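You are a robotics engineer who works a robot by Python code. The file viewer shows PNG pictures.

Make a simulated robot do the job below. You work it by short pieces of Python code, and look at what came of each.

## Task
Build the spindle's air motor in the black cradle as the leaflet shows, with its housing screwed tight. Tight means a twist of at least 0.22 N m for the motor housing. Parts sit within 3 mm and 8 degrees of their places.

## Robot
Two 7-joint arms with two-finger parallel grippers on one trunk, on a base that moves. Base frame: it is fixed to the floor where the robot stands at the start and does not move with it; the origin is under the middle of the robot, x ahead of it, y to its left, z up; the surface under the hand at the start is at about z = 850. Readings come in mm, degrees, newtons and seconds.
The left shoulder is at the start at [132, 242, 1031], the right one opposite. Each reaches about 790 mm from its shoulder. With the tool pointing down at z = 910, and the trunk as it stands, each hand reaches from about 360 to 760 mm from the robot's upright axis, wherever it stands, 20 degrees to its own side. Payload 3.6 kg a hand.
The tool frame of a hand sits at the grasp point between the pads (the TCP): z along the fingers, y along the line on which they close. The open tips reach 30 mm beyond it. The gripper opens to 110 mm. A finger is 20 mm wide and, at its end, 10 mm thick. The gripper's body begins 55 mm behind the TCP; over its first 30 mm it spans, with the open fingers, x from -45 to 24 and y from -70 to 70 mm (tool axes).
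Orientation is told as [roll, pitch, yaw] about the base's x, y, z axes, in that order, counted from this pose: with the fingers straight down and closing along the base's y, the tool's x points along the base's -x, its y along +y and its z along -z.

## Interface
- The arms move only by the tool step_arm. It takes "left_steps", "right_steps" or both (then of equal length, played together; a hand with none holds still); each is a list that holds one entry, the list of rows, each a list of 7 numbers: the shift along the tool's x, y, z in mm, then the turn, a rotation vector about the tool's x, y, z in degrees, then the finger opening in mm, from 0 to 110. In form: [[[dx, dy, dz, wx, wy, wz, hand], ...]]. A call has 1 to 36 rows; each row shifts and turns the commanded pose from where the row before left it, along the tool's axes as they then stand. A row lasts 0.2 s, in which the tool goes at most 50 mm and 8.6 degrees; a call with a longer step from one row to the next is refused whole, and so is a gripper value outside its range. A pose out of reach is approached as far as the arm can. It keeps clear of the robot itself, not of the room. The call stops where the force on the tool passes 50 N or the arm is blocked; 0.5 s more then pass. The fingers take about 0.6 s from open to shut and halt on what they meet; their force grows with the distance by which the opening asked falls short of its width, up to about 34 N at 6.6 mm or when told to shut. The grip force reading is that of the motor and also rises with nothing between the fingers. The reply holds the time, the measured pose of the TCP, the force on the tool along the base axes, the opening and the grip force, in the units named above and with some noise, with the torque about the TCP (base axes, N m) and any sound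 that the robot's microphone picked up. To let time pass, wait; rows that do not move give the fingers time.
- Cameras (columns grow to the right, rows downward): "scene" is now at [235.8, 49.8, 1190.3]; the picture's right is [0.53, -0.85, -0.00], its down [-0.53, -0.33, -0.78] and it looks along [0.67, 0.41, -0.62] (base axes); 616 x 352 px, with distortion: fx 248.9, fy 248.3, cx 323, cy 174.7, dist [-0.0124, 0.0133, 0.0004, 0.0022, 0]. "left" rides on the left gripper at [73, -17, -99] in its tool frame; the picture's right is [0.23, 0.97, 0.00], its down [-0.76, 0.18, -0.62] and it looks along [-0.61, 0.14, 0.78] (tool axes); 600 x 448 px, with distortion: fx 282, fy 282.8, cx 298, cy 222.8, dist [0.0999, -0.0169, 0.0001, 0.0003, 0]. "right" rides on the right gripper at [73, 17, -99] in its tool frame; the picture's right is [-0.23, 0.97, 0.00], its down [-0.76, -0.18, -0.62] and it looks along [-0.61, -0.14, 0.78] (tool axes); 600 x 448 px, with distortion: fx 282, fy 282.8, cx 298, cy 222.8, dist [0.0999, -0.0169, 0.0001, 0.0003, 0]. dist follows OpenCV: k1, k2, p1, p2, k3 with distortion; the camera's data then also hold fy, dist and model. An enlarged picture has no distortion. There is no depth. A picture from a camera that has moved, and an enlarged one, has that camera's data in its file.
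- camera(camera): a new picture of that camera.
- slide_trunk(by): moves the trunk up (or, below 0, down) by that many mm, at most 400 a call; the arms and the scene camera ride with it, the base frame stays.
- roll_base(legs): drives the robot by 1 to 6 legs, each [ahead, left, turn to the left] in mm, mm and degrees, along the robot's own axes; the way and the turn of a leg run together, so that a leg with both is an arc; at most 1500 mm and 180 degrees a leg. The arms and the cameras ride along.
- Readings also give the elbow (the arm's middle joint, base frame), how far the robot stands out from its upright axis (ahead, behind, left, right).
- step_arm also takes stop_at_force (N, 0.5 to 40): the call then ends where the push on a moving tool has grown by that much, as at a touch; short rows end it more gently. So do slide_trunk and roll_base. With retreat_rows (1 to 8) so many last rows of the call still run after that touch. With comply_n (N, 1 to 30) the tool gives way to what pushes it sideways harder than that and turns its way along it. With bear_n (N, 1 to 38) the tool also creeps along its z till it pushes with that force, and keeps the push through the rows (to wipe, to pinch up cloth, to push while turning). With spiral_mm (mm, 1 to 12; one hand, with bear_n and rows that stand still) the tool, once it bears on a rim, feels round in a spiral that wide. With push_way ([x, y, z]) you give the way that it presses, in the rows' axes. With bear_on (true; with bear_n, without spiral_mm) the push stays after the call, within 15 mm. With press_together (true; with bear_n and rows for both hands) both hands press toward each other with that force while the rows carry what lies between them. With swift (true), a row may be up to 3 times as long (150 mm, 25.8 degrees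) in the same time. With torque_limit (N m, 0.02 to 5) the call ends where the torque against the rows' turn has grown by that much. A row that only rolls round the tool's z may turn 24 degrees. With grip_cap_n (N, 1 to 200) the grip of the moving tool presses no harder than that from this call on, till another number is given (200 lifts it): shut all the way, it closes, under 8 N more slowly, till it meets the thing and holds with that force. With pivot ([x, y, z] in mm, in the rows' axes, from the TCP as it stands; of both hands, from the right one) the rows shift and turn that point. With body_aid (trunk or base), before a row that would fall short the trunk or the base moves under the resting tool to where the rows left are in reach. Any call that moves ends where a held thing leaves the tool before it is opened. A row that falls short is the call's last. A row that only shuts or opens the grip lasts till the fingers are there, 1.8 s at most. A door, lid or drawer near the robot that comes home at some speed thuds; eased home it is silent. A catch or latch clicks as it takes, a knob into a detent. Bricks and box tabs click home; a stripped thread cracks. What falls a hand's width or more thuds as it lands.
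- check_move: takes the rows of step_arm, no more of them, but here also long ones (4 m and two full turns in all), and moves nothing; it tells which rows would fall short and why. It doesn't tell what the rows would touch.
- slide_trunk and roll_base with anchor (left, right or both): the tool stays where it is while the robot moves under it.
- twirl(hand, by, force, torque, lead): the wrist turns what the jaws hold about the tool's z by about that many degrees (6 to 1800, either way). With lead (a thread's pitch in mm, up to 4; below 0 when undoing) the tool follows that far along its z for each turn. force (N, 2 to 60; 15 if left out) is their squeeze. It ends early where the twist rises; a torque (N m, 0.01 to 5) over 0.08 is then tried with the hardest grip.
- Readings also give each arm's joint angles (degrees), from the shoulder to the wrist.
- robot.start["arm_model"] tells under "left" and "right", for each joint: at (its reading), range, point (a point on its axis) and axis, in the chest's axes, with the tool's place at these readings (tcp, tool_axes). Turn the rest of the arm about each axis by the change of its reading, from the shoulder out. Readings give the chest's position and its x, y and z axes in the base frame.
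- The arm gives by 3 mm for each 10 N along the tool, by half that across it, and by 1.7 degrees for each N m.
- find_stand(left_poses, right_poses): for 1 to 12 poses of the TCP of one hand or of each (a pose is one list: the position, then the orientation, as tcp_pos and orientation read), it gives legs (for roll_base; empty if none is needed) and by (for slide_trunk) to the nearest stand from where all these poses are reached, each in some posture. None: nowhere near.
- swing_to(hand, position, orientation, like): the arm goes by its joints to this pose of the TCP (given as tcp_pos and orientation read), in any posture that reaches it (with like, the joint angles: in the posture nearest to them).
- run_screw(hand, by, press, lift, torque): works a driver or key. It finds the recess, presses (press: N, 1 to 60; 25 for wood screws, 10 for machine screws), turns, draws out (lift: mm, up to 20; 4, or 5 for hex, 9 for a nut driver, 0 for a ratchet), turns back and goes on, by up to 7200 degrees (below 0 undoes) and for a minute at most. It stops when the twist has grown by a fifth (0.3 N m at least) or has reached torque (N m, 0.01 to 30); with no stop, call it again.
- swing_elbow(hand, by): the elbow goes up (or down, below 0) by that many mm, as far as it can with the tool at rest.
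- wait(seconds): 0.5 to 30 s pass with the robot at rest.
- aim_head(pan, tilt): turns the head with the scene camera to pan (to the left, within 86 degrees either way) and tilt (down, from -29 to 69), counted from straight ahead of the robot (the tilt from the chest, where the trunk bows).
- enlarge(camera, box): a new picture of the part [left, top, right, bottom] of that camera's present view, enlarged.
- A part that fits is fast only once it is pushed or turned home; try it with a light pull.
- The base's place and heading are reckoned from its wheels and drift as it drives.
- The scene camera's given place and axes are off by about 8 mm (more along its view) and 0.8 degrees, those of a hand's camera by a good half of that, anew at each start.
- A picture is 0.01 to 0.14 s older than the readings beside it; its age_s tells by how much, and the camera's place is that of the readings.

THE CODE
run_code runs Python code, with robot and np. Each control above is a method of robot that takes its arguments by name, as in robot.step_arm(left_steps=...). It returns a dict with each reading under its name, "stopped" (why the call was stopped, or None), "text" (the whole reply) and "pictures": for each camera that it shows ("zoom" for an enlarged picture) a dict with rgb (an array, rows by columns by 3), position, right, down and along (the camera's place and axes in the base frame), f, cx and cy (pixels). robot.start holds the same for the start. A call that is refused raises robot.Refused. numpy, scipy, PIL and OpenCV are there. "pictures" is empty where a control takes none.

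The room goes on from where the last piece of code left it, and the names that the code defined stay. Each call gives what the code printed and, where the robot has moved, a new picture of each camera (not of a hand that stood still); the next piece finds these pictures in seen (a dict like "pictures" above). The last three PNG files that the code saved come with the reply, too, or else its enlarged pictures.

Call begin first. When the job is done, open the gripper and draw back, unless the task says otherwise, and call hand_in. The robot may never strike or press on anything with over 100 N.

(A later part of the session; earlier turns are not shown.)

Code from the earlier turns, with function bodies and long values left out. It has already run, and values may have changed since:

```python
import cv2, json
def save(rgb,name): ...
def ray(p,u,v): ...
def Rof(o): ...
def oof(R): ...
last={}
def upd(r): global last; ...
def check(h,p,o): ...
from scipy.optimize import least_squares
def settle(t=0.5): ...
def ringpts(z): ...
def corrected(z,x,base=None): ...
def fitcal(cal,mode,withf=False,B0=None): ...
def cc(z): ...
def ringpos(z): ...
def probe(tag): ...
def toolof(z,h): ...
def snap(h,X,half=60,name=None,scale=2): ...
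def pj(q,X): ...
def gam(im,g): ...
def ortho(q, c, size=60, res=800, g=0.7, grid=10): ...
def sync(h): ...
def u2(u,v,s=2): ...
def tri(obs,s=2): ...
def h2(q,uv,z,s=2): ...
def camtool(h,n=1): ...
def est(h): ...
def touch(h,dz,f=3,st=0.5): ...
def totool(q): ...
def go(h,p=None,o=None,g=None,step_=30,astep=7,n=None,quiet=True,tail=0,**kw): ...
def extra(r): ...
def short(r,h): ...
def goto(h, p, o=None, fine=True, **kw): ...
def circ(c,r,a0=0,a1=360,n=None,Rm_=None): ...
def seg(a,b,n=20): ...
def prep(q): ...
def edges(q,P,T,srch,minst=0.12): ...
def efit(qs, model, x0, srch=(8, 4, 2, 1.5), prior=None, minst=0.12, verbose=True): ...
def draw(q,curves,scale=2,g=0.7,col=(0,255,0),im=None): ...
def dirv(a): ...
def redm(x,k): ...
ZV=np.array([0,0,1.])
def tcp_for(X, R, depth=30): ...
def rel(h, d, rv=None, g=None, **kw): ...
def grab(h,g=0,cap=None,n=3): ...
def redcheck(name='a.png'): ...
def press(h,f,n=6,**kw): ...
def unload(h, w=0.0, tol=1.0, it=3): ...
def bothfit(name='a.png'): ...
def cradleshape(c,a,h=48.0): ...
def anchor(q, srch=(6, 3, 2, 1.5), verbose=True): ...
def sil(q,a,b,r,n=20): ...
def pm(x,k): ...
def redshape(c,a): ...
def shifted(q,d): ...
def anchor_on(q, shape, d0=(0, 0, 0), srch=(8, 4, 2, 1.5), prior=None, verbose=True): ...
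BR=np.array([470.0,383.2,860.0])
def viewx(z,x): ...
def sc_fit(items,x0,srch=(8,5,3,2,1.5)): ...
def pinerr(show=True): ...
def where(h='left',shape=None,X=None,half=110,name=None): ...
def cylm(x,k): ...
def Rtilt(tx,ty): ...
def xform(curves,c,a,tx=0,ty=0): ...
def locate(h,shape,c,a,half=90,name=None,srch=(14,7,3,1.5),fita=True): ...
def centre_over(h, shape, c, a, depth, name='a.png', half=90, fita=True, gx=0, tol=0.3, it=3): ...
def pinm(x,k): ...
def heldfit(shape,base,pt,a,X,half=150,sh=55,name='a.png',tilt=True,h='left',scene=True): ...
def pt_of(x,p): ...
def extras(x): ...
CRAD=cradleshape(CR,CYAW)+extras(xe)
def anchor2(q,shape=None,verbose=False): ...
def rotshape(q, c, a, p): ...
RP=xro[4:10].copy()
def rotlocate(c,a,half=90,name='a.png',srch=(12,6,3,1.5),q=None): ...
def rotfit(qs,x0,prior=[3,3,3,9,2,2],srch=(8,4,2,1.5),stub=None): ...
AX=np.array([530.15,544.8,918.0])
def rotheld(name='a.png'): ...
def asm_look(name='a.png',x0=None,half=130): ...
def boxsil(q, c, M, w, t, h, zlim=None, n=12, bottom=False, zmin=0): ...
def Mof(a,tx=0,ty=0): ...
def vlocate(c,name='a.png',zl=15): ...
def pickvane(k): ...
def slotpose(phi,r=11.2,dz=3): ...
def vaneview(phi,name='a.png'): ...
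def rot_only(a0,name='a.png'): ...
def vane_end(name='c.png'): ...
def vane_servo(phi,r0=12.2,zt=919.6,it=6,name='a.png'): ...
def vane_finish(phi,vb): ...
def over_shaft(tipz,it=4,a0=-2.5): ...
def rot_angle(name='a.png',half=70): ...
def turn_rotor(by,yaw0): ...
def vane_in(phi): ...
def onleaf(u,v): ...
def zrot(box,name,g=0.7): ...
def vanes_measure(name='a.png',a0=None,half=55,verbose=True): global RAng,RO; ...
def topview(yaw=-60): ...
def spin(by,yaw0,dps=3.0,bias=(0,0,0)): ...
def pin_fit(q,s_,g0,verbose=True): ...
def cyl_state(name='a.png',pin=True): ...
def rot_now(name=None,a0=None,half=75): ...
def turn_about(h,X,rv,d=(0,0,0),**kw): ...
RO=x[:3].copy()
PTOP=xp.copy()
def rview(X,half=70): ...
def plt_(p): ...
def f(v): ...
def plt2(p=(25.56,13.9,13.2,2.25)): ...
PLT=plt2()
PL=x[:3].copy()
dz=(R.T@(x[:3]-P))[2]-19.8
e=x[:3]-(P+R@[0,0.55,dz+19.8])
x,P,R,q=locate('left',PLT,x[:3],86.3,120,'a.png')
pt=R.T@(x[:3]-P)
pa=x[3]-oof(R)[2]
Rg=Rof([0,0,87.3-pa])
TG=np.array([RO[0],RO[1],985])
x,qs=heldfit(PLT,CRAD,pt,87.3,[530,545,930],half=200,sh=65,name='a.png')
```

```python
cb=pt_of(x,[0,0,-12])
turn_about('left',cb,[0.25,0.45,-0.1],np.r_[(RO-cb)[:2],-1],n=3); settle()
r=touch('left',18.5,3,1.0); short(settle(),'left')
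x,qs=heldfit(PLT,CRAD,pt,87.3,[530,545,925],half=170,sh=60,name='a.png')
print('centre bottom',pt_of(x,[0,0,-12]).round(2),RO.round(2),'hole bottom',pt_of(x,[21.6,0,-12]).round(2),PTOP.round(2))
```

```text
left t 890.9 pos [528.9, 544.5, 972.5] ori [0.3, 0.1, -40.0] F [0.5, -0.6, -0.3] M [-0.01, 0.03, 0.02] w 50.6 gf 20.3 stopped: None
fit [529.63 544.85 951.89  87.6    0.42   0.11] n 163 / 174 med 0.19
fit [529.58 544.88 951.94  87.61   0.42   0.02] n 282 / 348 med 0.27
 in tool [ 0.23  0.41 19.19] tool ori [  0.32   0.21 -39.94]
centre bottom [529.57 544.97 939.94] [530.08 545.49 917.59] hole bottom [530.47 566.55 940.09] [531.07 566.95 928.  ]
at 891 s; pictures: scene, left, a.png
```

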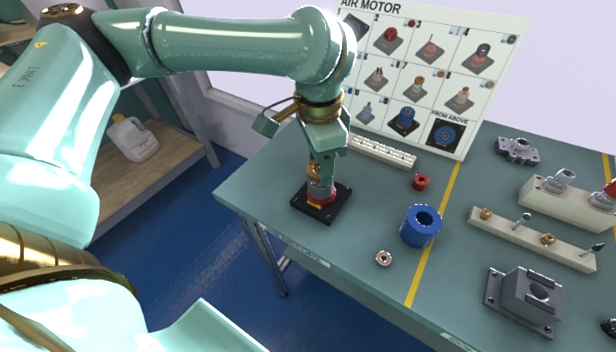

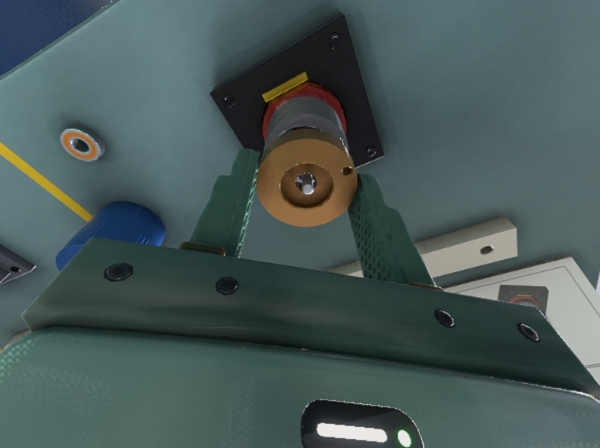

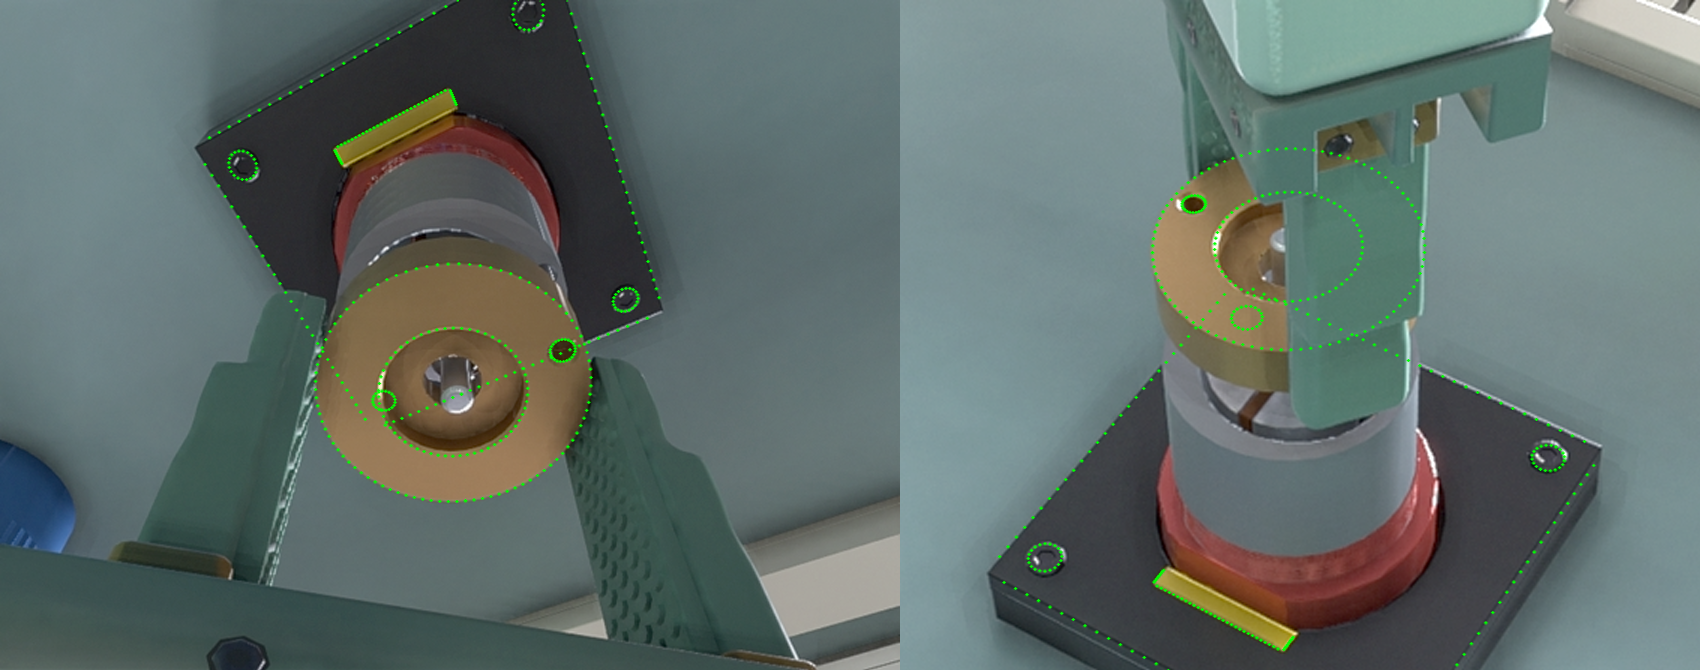

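```python
cb=pt_of(x,[0,0,-12])
turn_about('left',cb,[-0.2,0,-0.2],[0.5,0.45,-0.3],n=2); settle()
r=touch('left',9.5,3,0.5); short(settle(),'left')
x,qs=heldfit(PLT,CRAD,pt,87.3,[530,545,925],half=170,sh=60,name='a.png')
print('centre bottom',pt_of(x,[0,0,-12]).round(2),RO.round(2),'hole bottom',pt_of(x,[21.6,0,-12]).round(2),PTOP.round(2))
```

```text
left t 896.9 pos [530.6, 544.4, 962.9] ori [-0.1, 0.3, -40.6] F [-0.7, 0.8, -2.1] M [0.02, -0.01, 0.01] w 50.6 gf 20.1 stopped: None
fit [530.71 544.85 942.42  86.9    0.08   0.65] n 169 / 174 med 0.16
fit [530.66 544.88 942.43  86.92   0.06   0.57] n 278 / 348 med 0.28
 in tool [ 0.23  0.41 19.27] tool ori [ -0.19   0.48 -40.58]
centre bottom [530.54 544.89 930.43] [530.08 545.49 917.59] hole bottom [531.7  566.46 930.44] [531.07 566.95 928.  ]
at 897 s; pictures: scene, left, a.png
```

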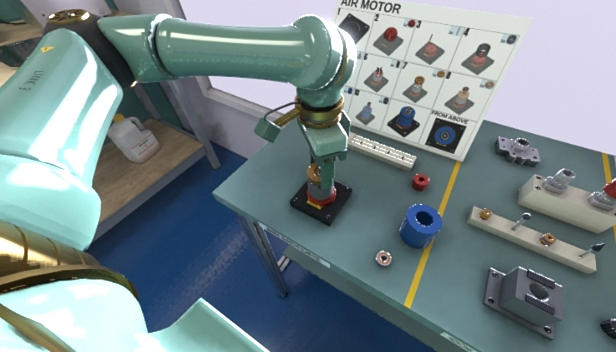

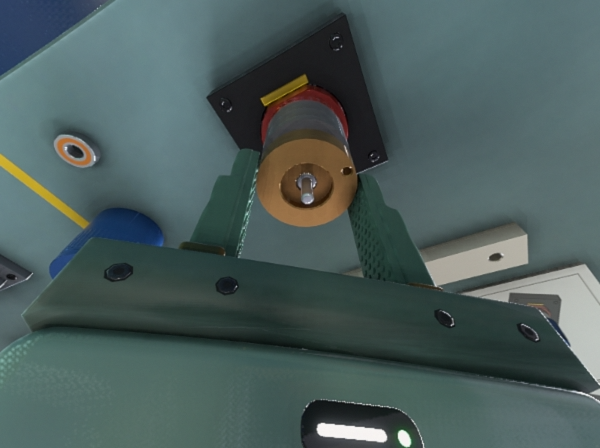

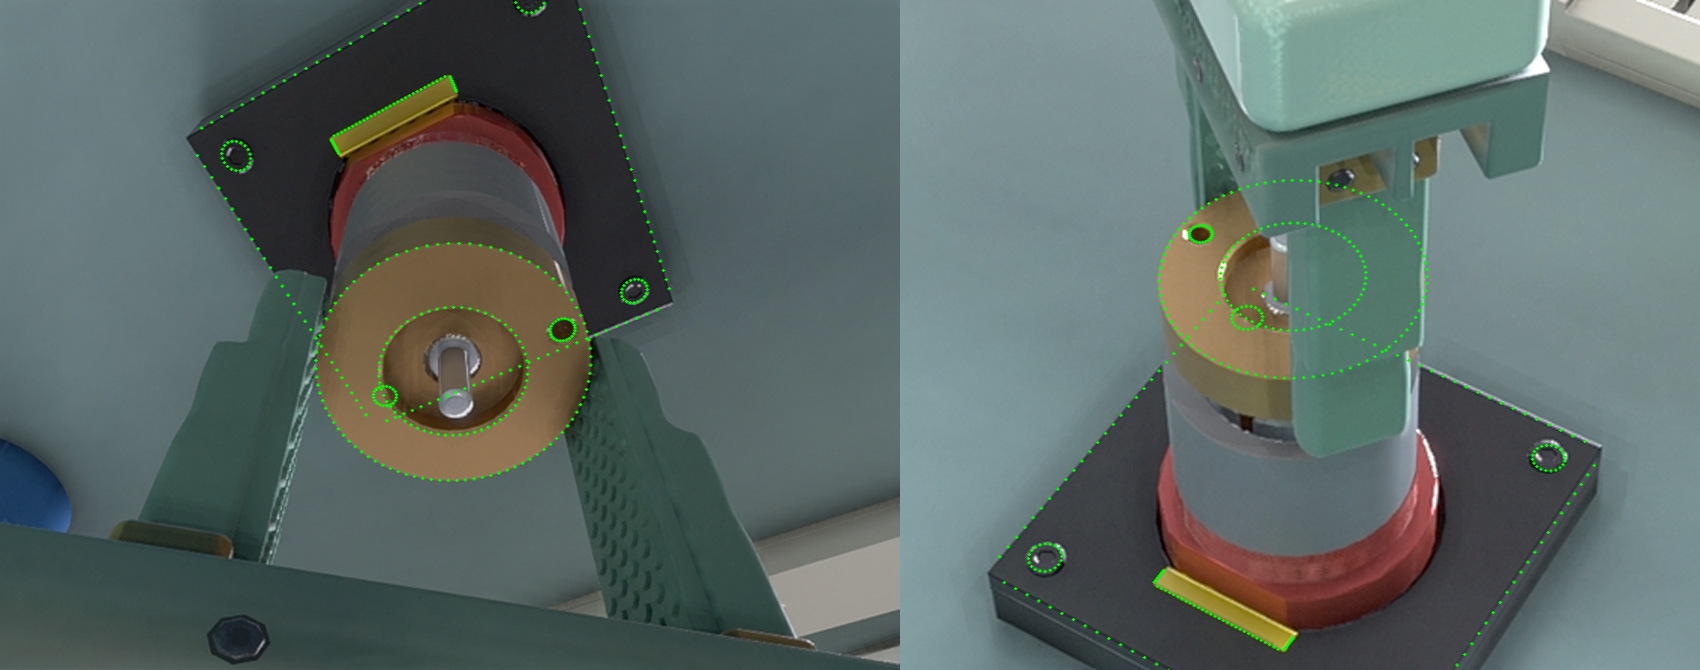

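```python
cb=pt_of(x,[0,0,-12])
turn_about('left',cb,[0,-0.2,0.25],[-0.3,0.45,0],n=2); settle()
x,qs=heldfit(PLT,CRAD,pt,87.3,[530,545,925],half=170,sh=60,name=None)
hb=pt_of(x,[21.6,0,-12]); print('centre bottom',pt_of(x,[0,0,-12]).round(2),RO.round(2),'hole bottom',hb.round(2),PTOP.round(2))
if np.linalg.norm((hb-PTOP)[:2])<0.7:
    r=touch('left',15,4,0.5); short(settle(),'left')
    x,qs=heldfit(PLT,CRAD,pt,87.3,[530,545,920],half=170,sh=60,name='a.png')
```

```text
fit [529.79 545.42 942.1   87.56  -0.15   0.13] n 168 / 174 med 0.18
fit [529.72 545.44 942.19  87.63   0.03   0.03] n 279 / 348 med 0.26
 in tool [ 0.31  0.4  19.1 ] tool ori [  0.03  -0.19 -40.  ]
centre bottom [529.71 545.45 930.19] [530.08 545.49 917.59] hole bottom [530.6  567.03 930.2 ] [531.07 566.95 928.  ]
left t 904.6 pos [530.5, 546.3, 950.6] ori [0.1, -0.2, -40.1] F [-0.6, -0.4, -1.4] M [-0.04, 0.02, -0.04] w 50.6 gf 20.4 stopped: stopped in row 30 (left hand): the force on the tool changed by as muc
left t 905.1 pos [530.5, 546.3, 950.6] ori [0.1, -0.2, -40.1] F [0.5, 0.7, -0.9] M [0.03, 0.0, 0.02] w 50.6 gf 20.7 stopped: None
fit [530.26 545.85 930.56  91.93   0.13   0.15] n 156 / 174 med 0.15
fit [530.19 545.85 930.6   92.     0.37  -0.02] n 269 / 348 med 0.31
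 in tool [ 0.26  0.39 19.17] tool ori [  0.19  -0.19 -40.07]
at 905 s; pictures: scene, left, a.png
```

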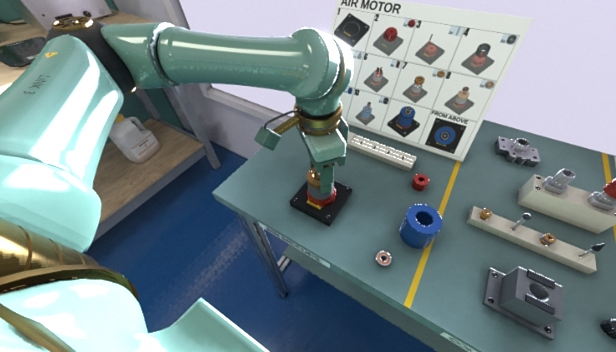

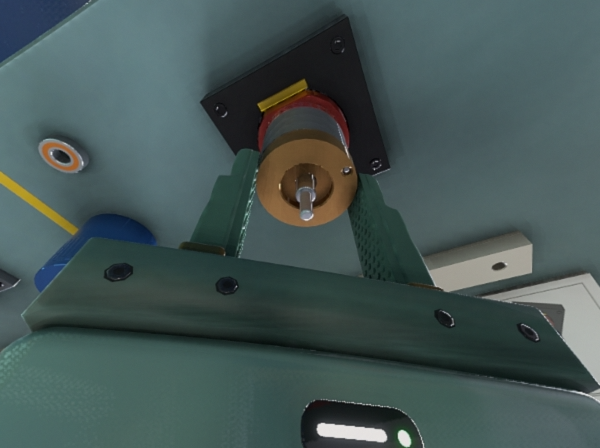

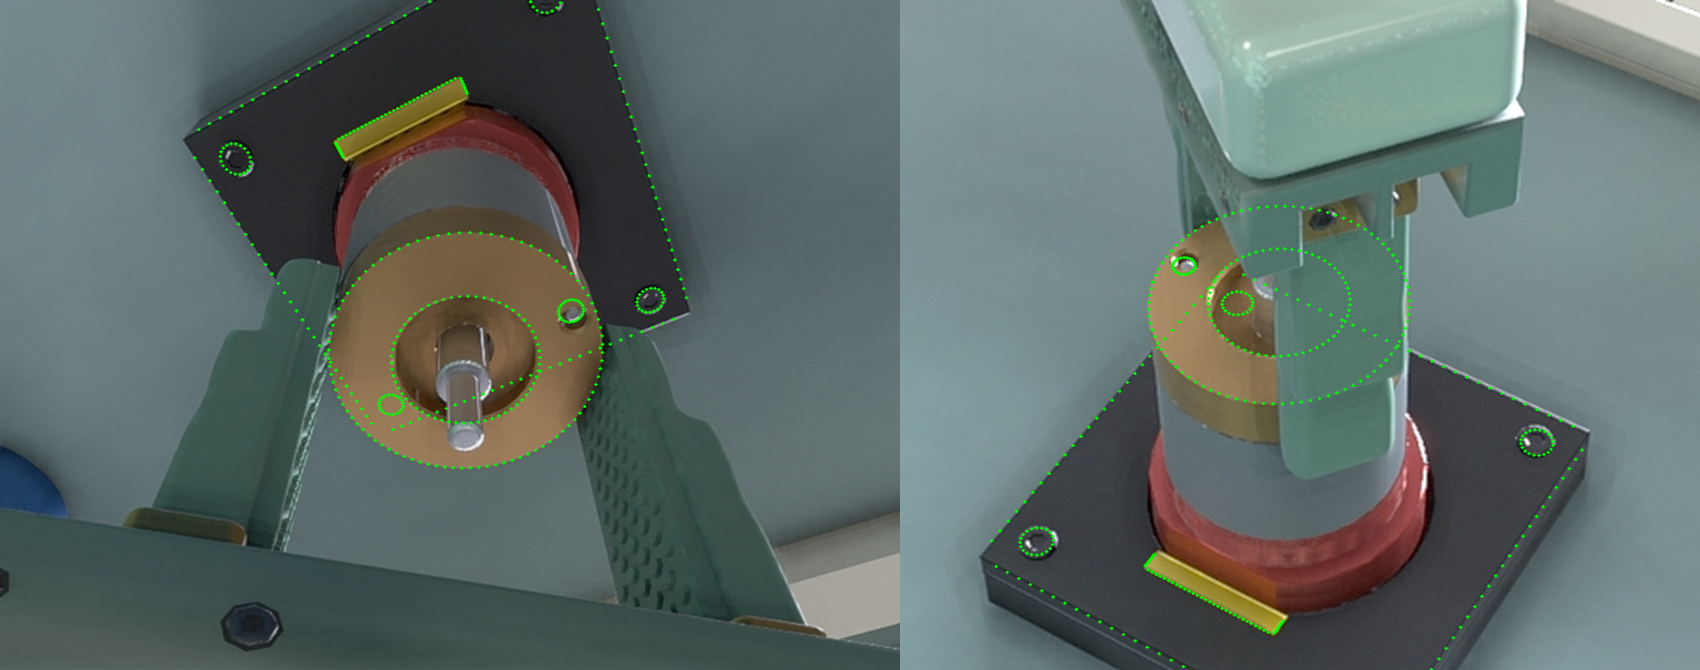

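```python
press('left',8); 
x,qs=heldfit(PLT[:2],CRAD,pt,87.3,[530,545,920],half=170,sh=60,name=None)
unload('left')
go('left',g=56,n=2); go('left',g=70,n=2)
rel('left',[0,0,50],step_=12)
Rg=Rof([0,0,-41]); go('left',np.r_[RO[:2],1005]-Rg@[30,-10,0],Rg,step_=15); settle()
q=anchor2(snap('left',AX+[0,0,-5],130)); s_=anchor2(snap('scene',AX+[0,0,0],50))
xpl=efit([q,s_],lambda x,k:xform(PLT[:2],x[:3],87,x[3],x[4]),[530,545.5,930,0,0],srch=(5,3,1.5))
save(draw(q,xform(PLT,xpl[:3],87.3)),'a.png'); save(draw(s_,xform(PLT,xpl[:3],87.3)),'b.png')
```

```text
left t 906.4 pos [530.4, 546.1, 949.6] ori [0.0, -0.3, -40.1] F [-0.9, 0.2, 5.2] M [-0.04, 0.06, -0.02] w 50.6 gf 20.6 stopped: None
  mean F [-0.64, 0.17, 5.67]
fit [529.66 545.81 930.49  87.28   0.05   0.23] n 144 / 150 med 0.16
fit [529.61 545.81 930.52  87.3    0.21   0.11] n 232 / 300 med 0.24
 in tool [ 0.26  0.41 19.14] tool ori [  0.08  -0.27 -40.11]
unloaded [-0.13  0.16 -1.61] [530.1 545.1 949.8]
fit [529.57 545.64 930.29   0.02  -0.03] n 249 / 300 med 0.19
at 914 s; pictures: scene, left, a.png, b.png
```

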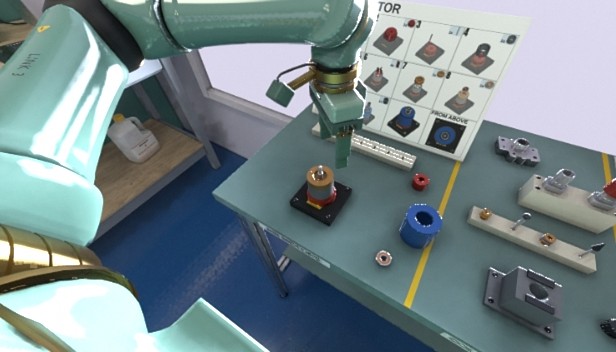

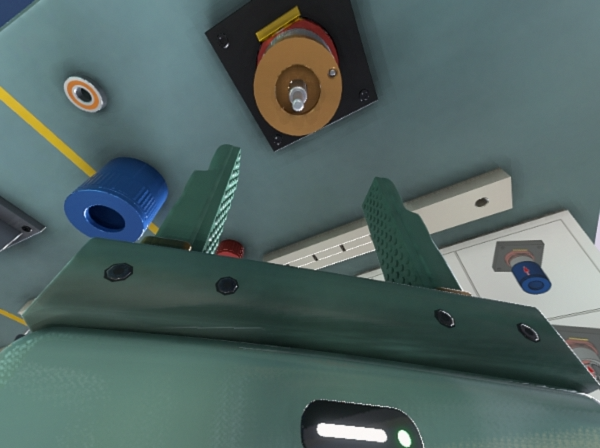

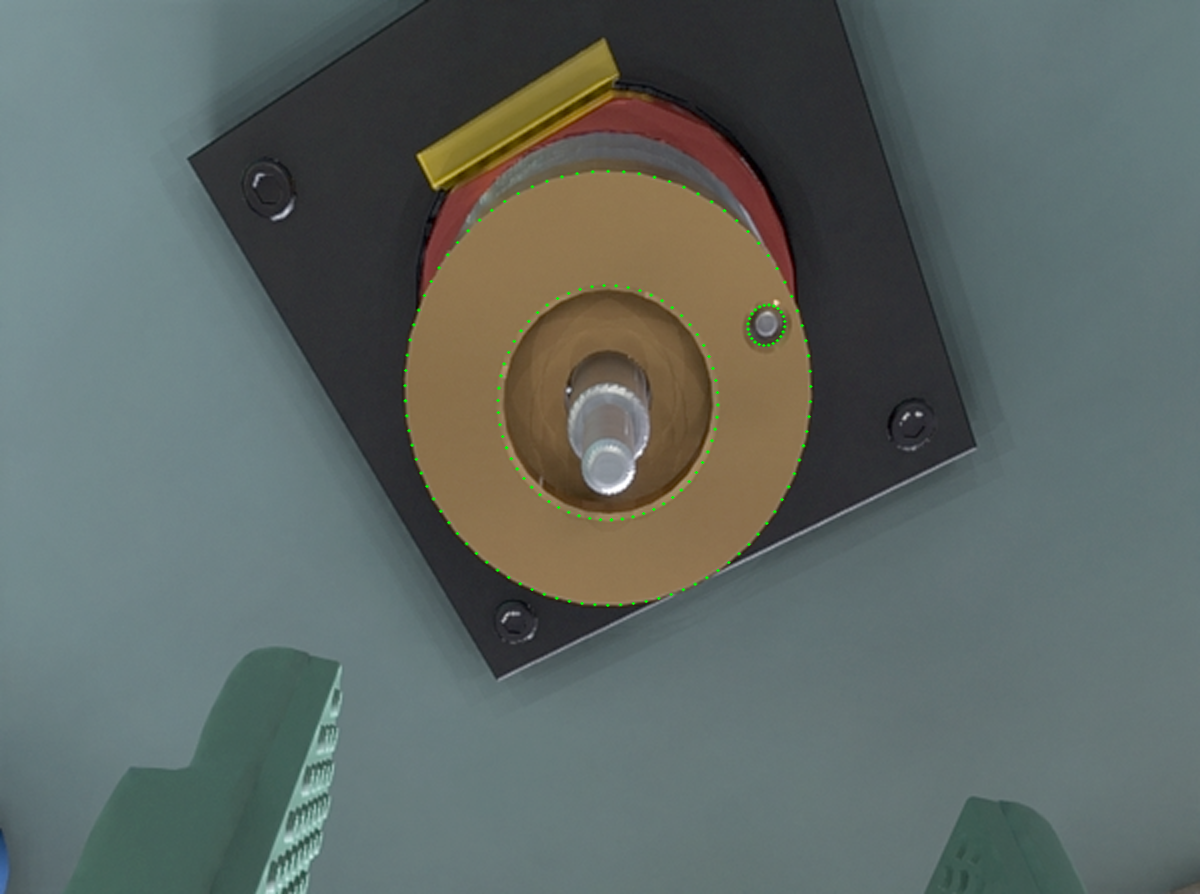

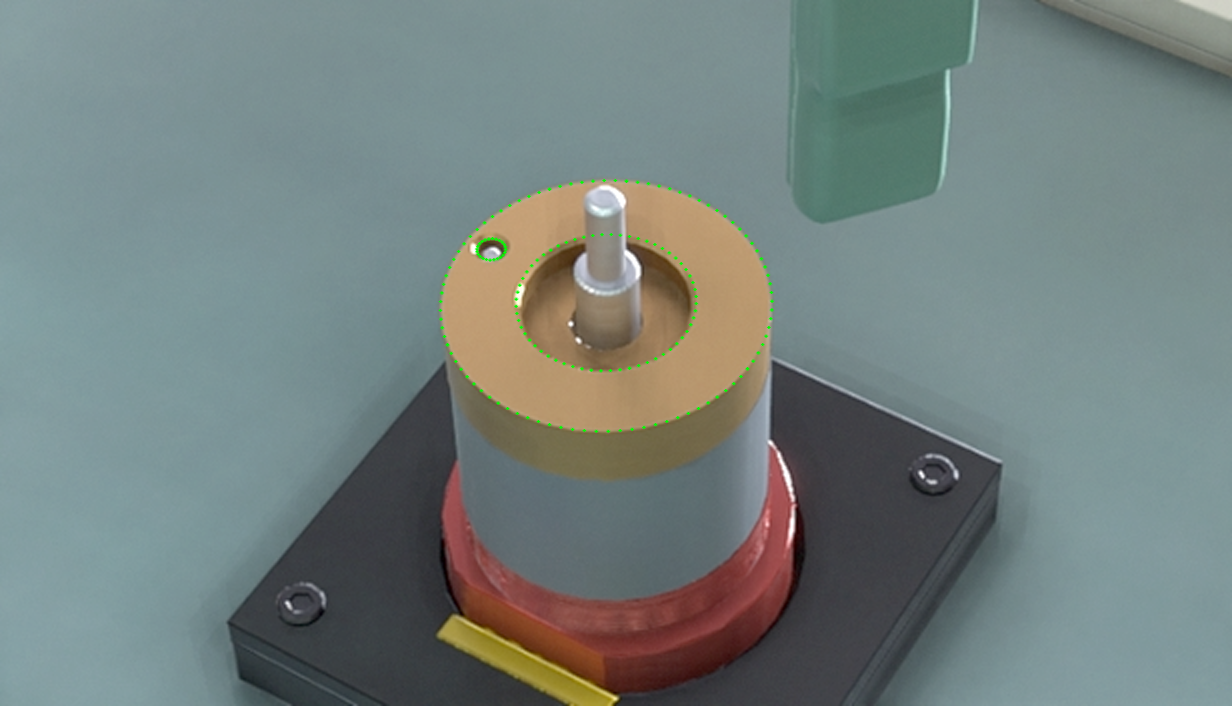

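```python
def shaft(q,c): 
    c=np.array(c,float); p=RP
    return sil(q,c+ZV*13,c+ZV*(p[2]-1.5),p[4],10)+sil(q,c+ZV*(p[2]+2),c+ZV*(p[3]-1.5),p[5],12)+[circ(c+ZV*(p[3]-0.8),p[5],n=20),circ(c+ZV*(p[2]-0.4),p[4],n=24)]
xs=efit([q,s_],lambda x,k:shaft([q,s_][k],x),RO,srch=(4,2,1.5))
# recess floor: far edge in the scene view
a_s=np.degrees(np.arctan2(*(xpl[:3]-s_['position'])[[1,0]]))
xf=efit([s_],lambda x,k:[circ(xpl[:3]-ZV*x[0],13.25,a_s+25,a_s+75,n=12),circ(xpl[:3]-ZV*x[0],13.25,a_s-75,a_s-25,n=12)],[5.],srch=(5,3,1.5))
save(draw(s_,[circ(xpl[:3]-ZV*xf[0],13.25)]+shaft(s_,xs)),'b.png')
Rg=Rof([0,0,-41])
go('left',[470,383,1000],Rg,g=46,step_=25)
goto('left',tcp_for(BR,Rg,55),Rg,step_=20)
BRG=[circ([0,0,0],10.5,n=50),circ([0,0,0],7.4,n=40)]
q=snap('left',BR,60)
xb=efit([q],lambda x,k:[circ(x[:3],10.5,n=50),circ(x[:3],x[3],n=40)],np.r_[BR,7.4],srch=(14,7,3,1.5))
save(draw(q,[circ(xb[:3],10.5),circ(xb[:3],xb[3]),circ(xb[:3],13),circ(xb[:3],5)]),'a.png')
```

```text
fit [530.08 545.47 917.38] n 167 / 176 med 0.25
fit [5.09] n 23 / 24 med 0.23
fit [468.96 384.64 861.71   7.32] n 90 / 90 med 0.07
at 919 s; pictures: scene, left, b.png, a.png
```

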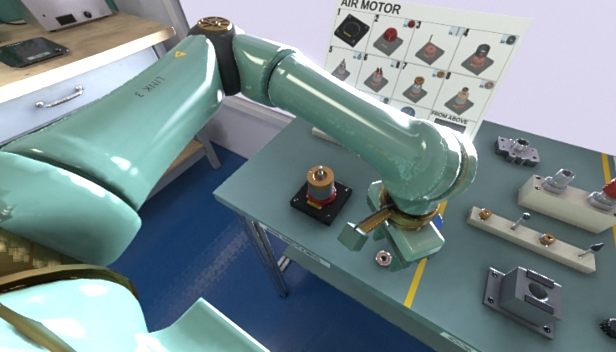

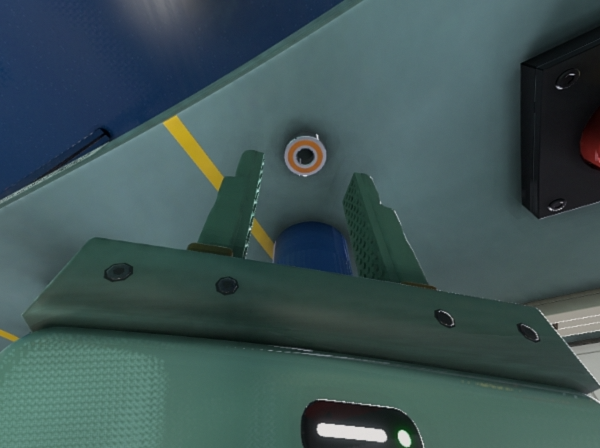

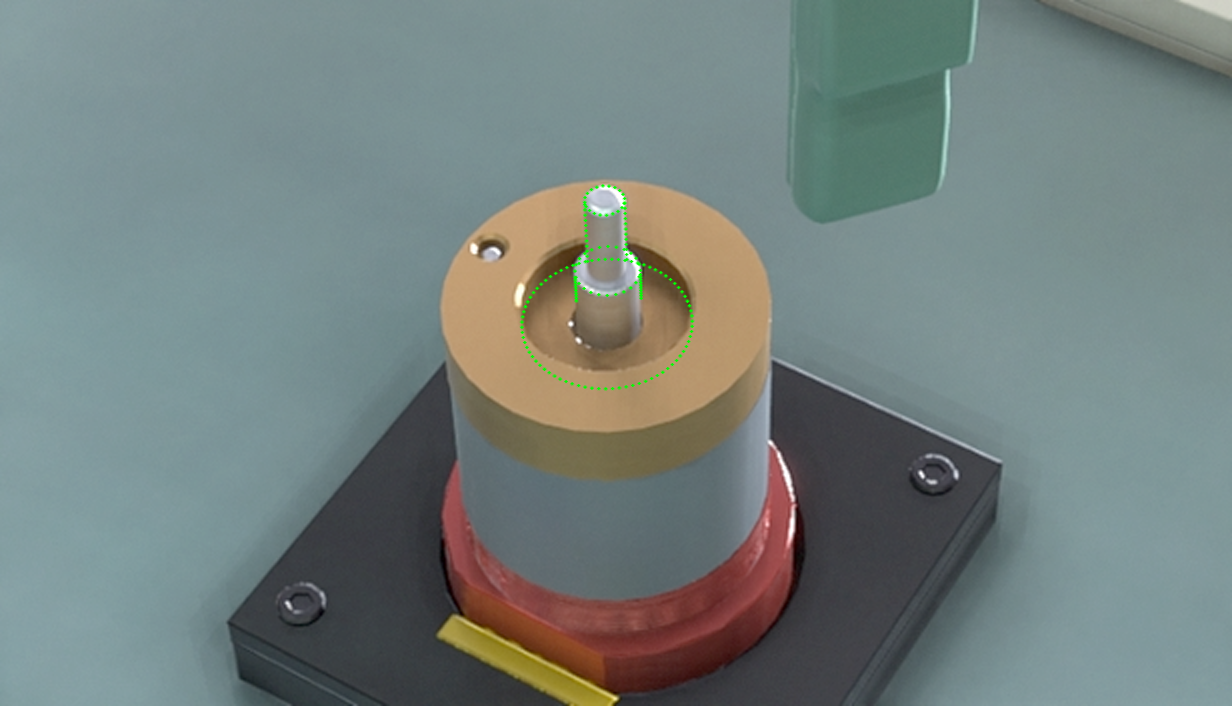

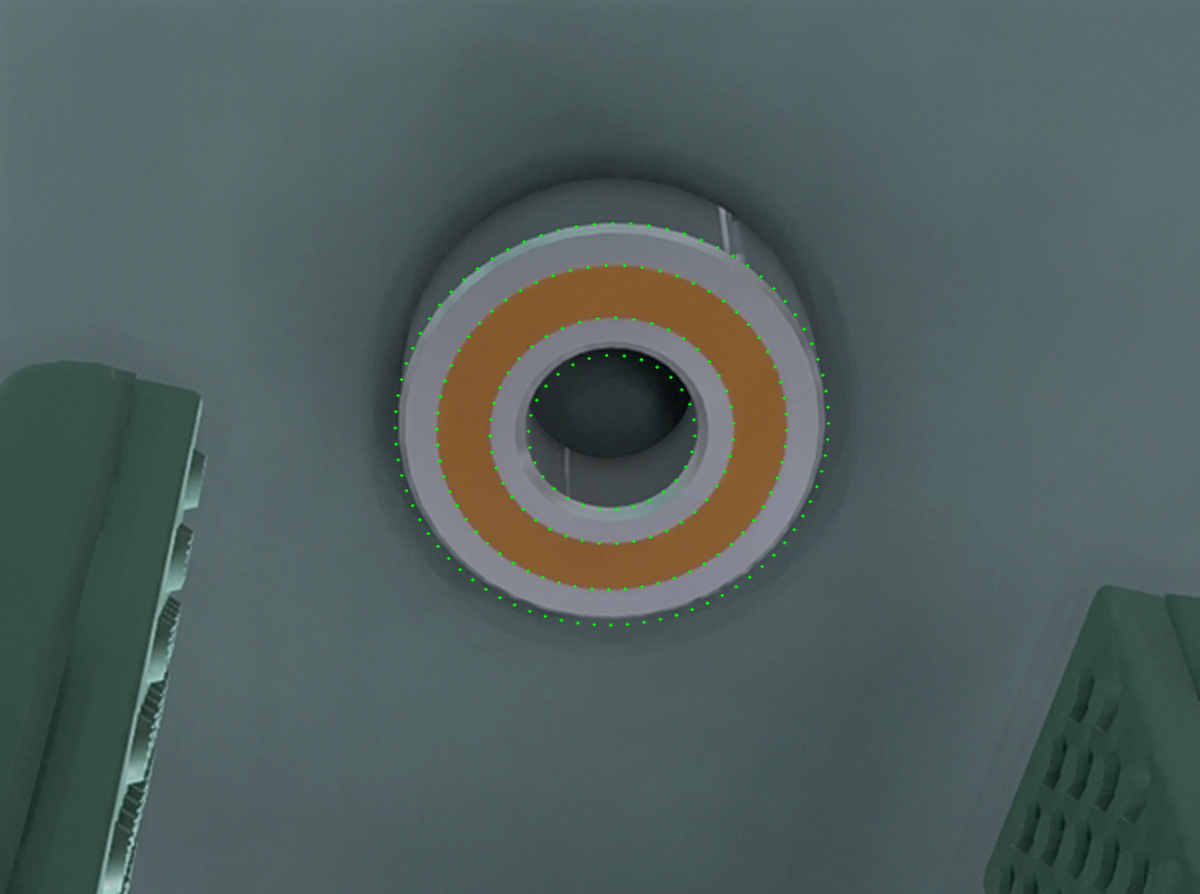

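```python
SH=xs.copy()
BRG=[circ([0,0,0],10.62,n=50),circ([0,0,0],7.41,n=40)]
go('left',g=40,n=1)
x,P,R=centre_over('left',BRG,xb[:3]-[0,0,1.5],0,36,half=60,fita=False,tol=0.5,name=None)
s_=snap('scene',BR,30)
x,P,R=centre_over('left',BRG,x[:3],0,24.7,half=70,fita=False,tol=0.6,name='a.png',it=3)
s_=snap('scene',BR,30,'b.png')
```

```text
fit [469.81 383.65 860.43  -0.  ] n 90 / 90 med 0.06
 tool [469.79 383.24 915.34] [ -0.16   0.16 -41.06] rel [ 0.1   0.48 54.91]
fit [467.69 385.16 861.03   0.  ] n 32 / 90 med 0.4
 tool [470.13 384.3  897.82] [ -0.11   0.12 -41.2 ] rel [ 2.32 -0.88 36.8 ]
fit [467.88 385.82 862.3    0.  ] n 26 / 90 med 0.37
 tool [466.92 383.49 894.65] [ -0.13   0.09 -41.08] rel [ 0.76  2.46 32.34]
 left-over [0.69 1.94 3.65]
fit [469.28 386.01 859.63  -0.  ] n 38 / 90 med 0.49
 tool [466.92 383.49 894.65] [ -0.13   0.09 -41.08] rel [-0.18  3.53 35.  ]
fit [469.06 385.89 860.21   0.  ] n 38 / 90 med 0.57
 tool [470.75 386.21 885.  ] [ -0.14   0.05 -41.08] rel [ 1.05 -1.29 24.79]
fit [470.44 384.07 859.55  -0.  ] n 90 / 90 med 0.08
 tool [467.89 386.81 885.45] [ -0.18   0.07 -41.07] rel [-3.75 -0.31 25.9 ]
 left-over [ 2.26 -3.12 -1.21]
at 925 s; pictures: scene, left, a.png, b.png
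```

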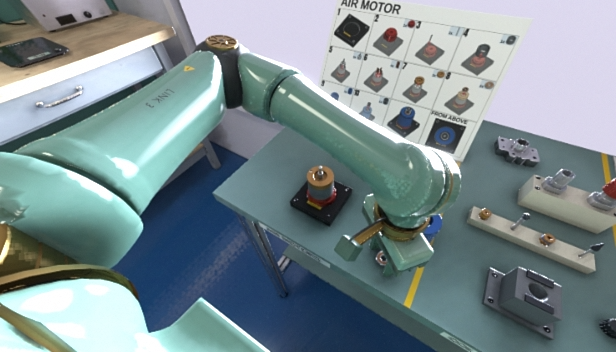

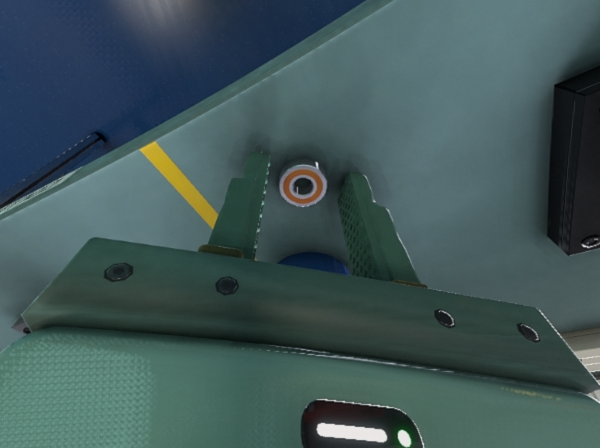

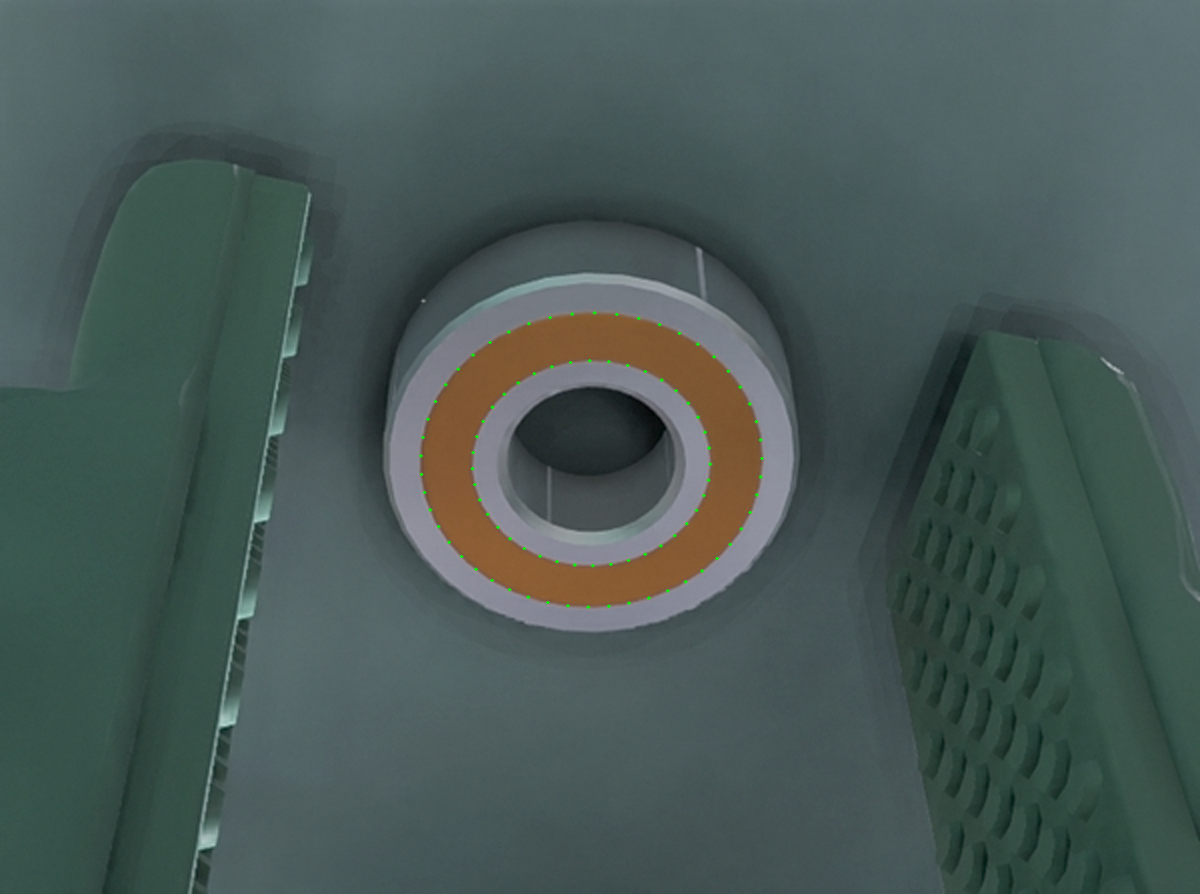

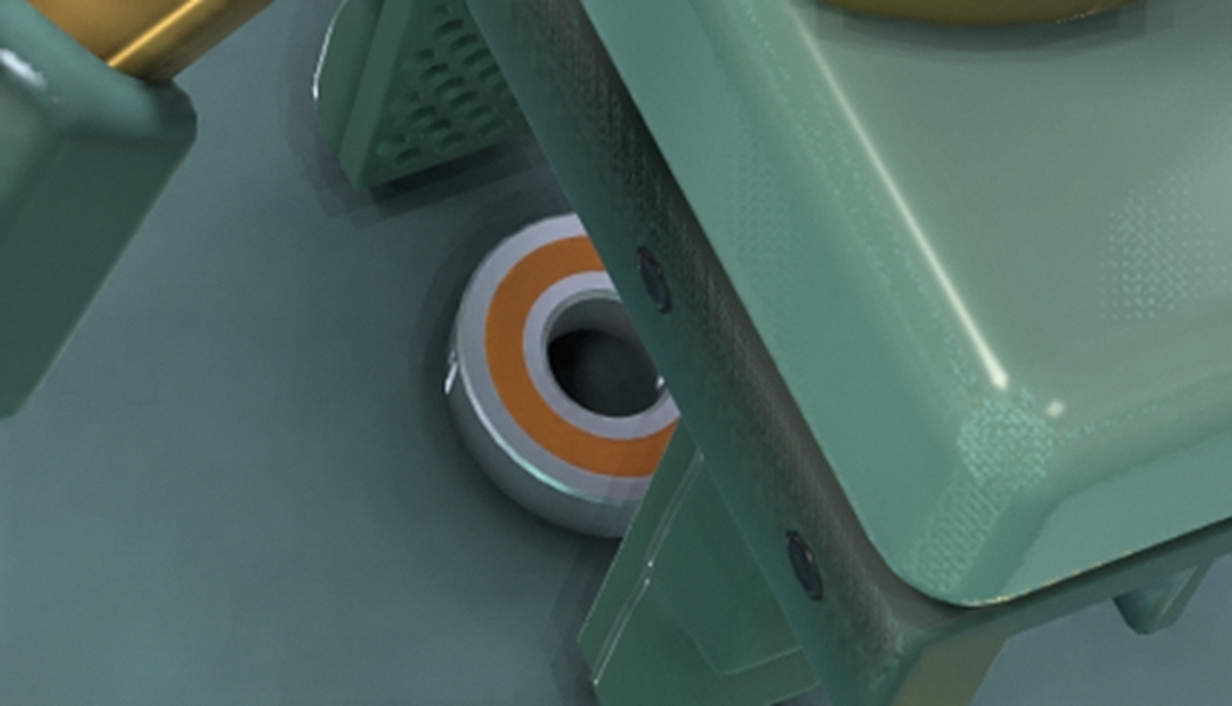

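```python
def ringfit(q,c0,tilt=False):
    rp=ringpts(q)
    def f(v):
        res=[]
        n=Rtilt(v[3],v[4])@ZV
        for k,r_ in enumerate((10.62,7.41)):
            D=np.array([ray(q,*uv) for uv in rp[k]]); o=q['position']
            Pp=o+D*(((v[:3]-o)@n)/(D@n))[:,None]
            res.append(np.linalg.norm(Pp-v[:3],axis=1)-r_)
        return np.r_[np.concatenate(res),v[3:]*(0.005 if tilt else 10)]
    s=least_squares(f,np.r_[c0,0,0],loss='cauchy',f_scale=0.2); return s.x
def ringloc(c0,half=70,tilt=False):
    q=snap('left',c0,half); P,R=q['tool']; x=ringfit(q,c0,tilt); print('ring',x.round(2),'rel',(R.T@(x[:3]-P)).round(2),oof(R).round(2)); return x,P,R,q
for i in range(3):
    x,P,R,q=ringloc(BR)
    e=x[:3]-(P+R@[0,0.5,24.8])
    if np.linalg.norm(e[:2])<0.6 and abs(e[2])<0.5: break
    rel('left',e*(1 if i==0 else 0.7),n=3); settle()
x,P,R,q=ringloc(BR)
```

```text
ring [470.51 384.03 859.37  -0.     0.  ] rel [-3.83 -0.29 26.08] [ -0.18   0.07 -41.07]
ring [471.61 382.13 860.03  -0.     0.  ] rel [ 0.02  1.08 25.55] [ -0.15   0.06 -41.16]
ring [470.51 384.02 859.83  -0.     0.  ] rel [ 0.64  0.75 24.94] [ -0.08   0.16 -41.1 ]
ring [470.34 383.91 859.77  -0.     0.  ] rel [ 0.09  0.23 24.47] [ -0.11   0.1  -41.11]
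at 929 s; pictures: scene, left, 1769_zoom.png, 1773_zoom.png, 1777_zoom.png
```

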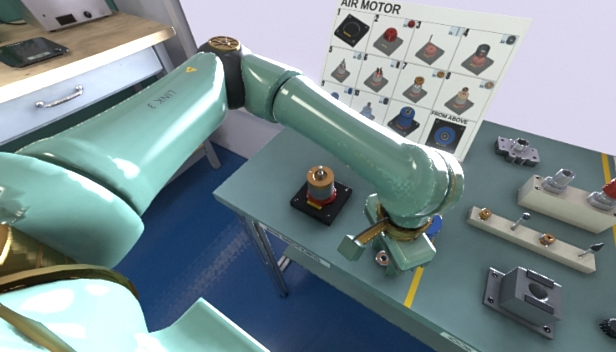

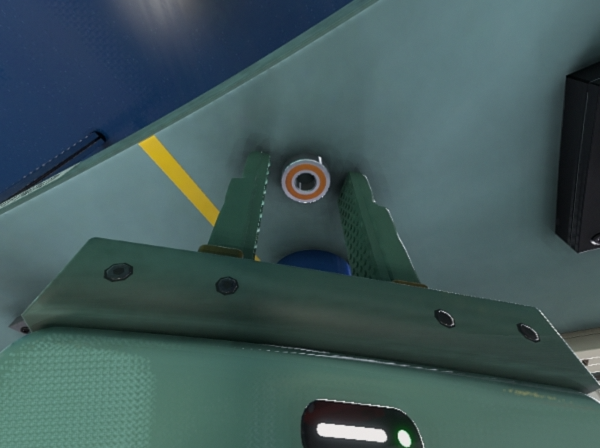

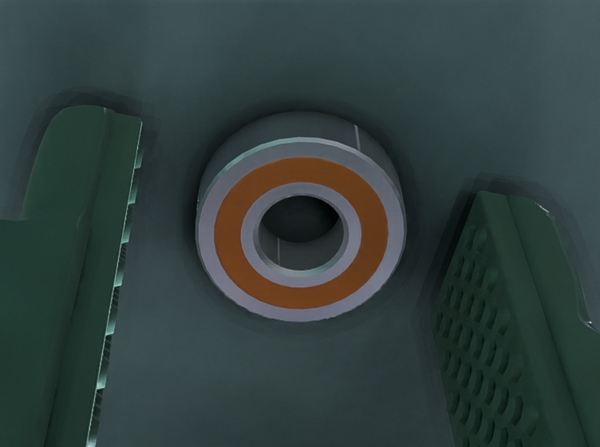

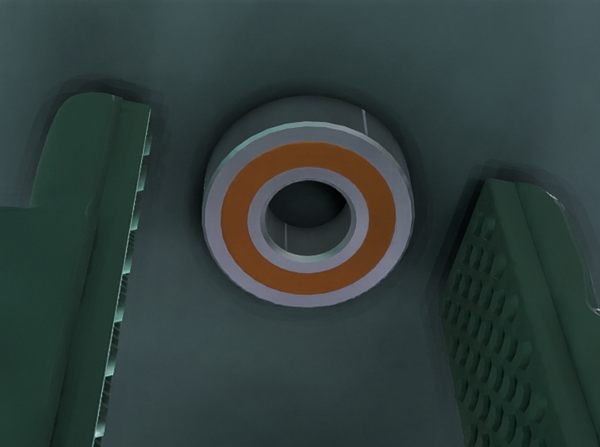

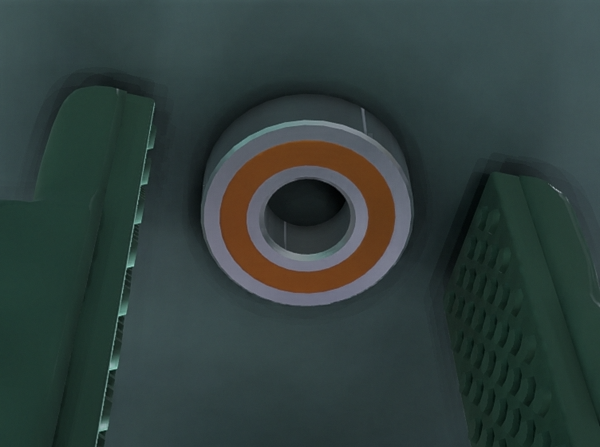

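```python
short(last,'left')
grab('left',31,n=2); grab('left',0,cap=16); short(settle(),'left')
x,P,R,q=ringloc(BR,tilt=True)
rel('left',[0,0,12],step_=4); settle()
x,P,R,q=ringloc(BR+[0,0,12],tilt=True)
save(cv2.resize(gam(q['rgb'],0.7),None,fx=2,fy=2,interpolation=cv2.INTER_CUBIC),'a.png')
```

```text
left t 928.6 pos [471.7, 383.0, 884.6] ori [-0.1, 0.2, -41.0] F [-0.3, -0.1, 0.1] M [0.03, 0.01, 0.0] w 40.1 gf 0.0 stopped: None
left t 929.4 pos [471.3, 383.1, 884.7] ori [-0.2, 0.3, -41.0] F [0.3, -0.2, -0.2] M [0.0, -0.01, -0.01] w 31.1 gf 0.1 stopped: None
left t 930.6 pos [470.2, 383.4, 884.4] ori [-0.2, 0.2, -41.2] F [0.1, -0.7, 1.1] M [-0.01, -0.04, 0.0] w 24.8 gf 16.3 stopped: None
left t 931.1 pos [470.2, 383.4, 884.4] ori [-0.2, 0.2, -41.2] F [0.2, -0.7, 1.5] M [-0.01, -0.02, 0.01] w 24.8 gf 16.5 stopped: None
ring [470.2  382.75 860.5   -0.05   0.09] rel [-0.67  0.46 24.94] [ -0.11   0.18 -41.15]
ring [470.39 382.8  870.93  -0.07   0.27] rel [-0.64  0.45 24.9 ] [ -0.15   0.25 -41.14]
at 933 s; pictures: scene, left, a.png
```

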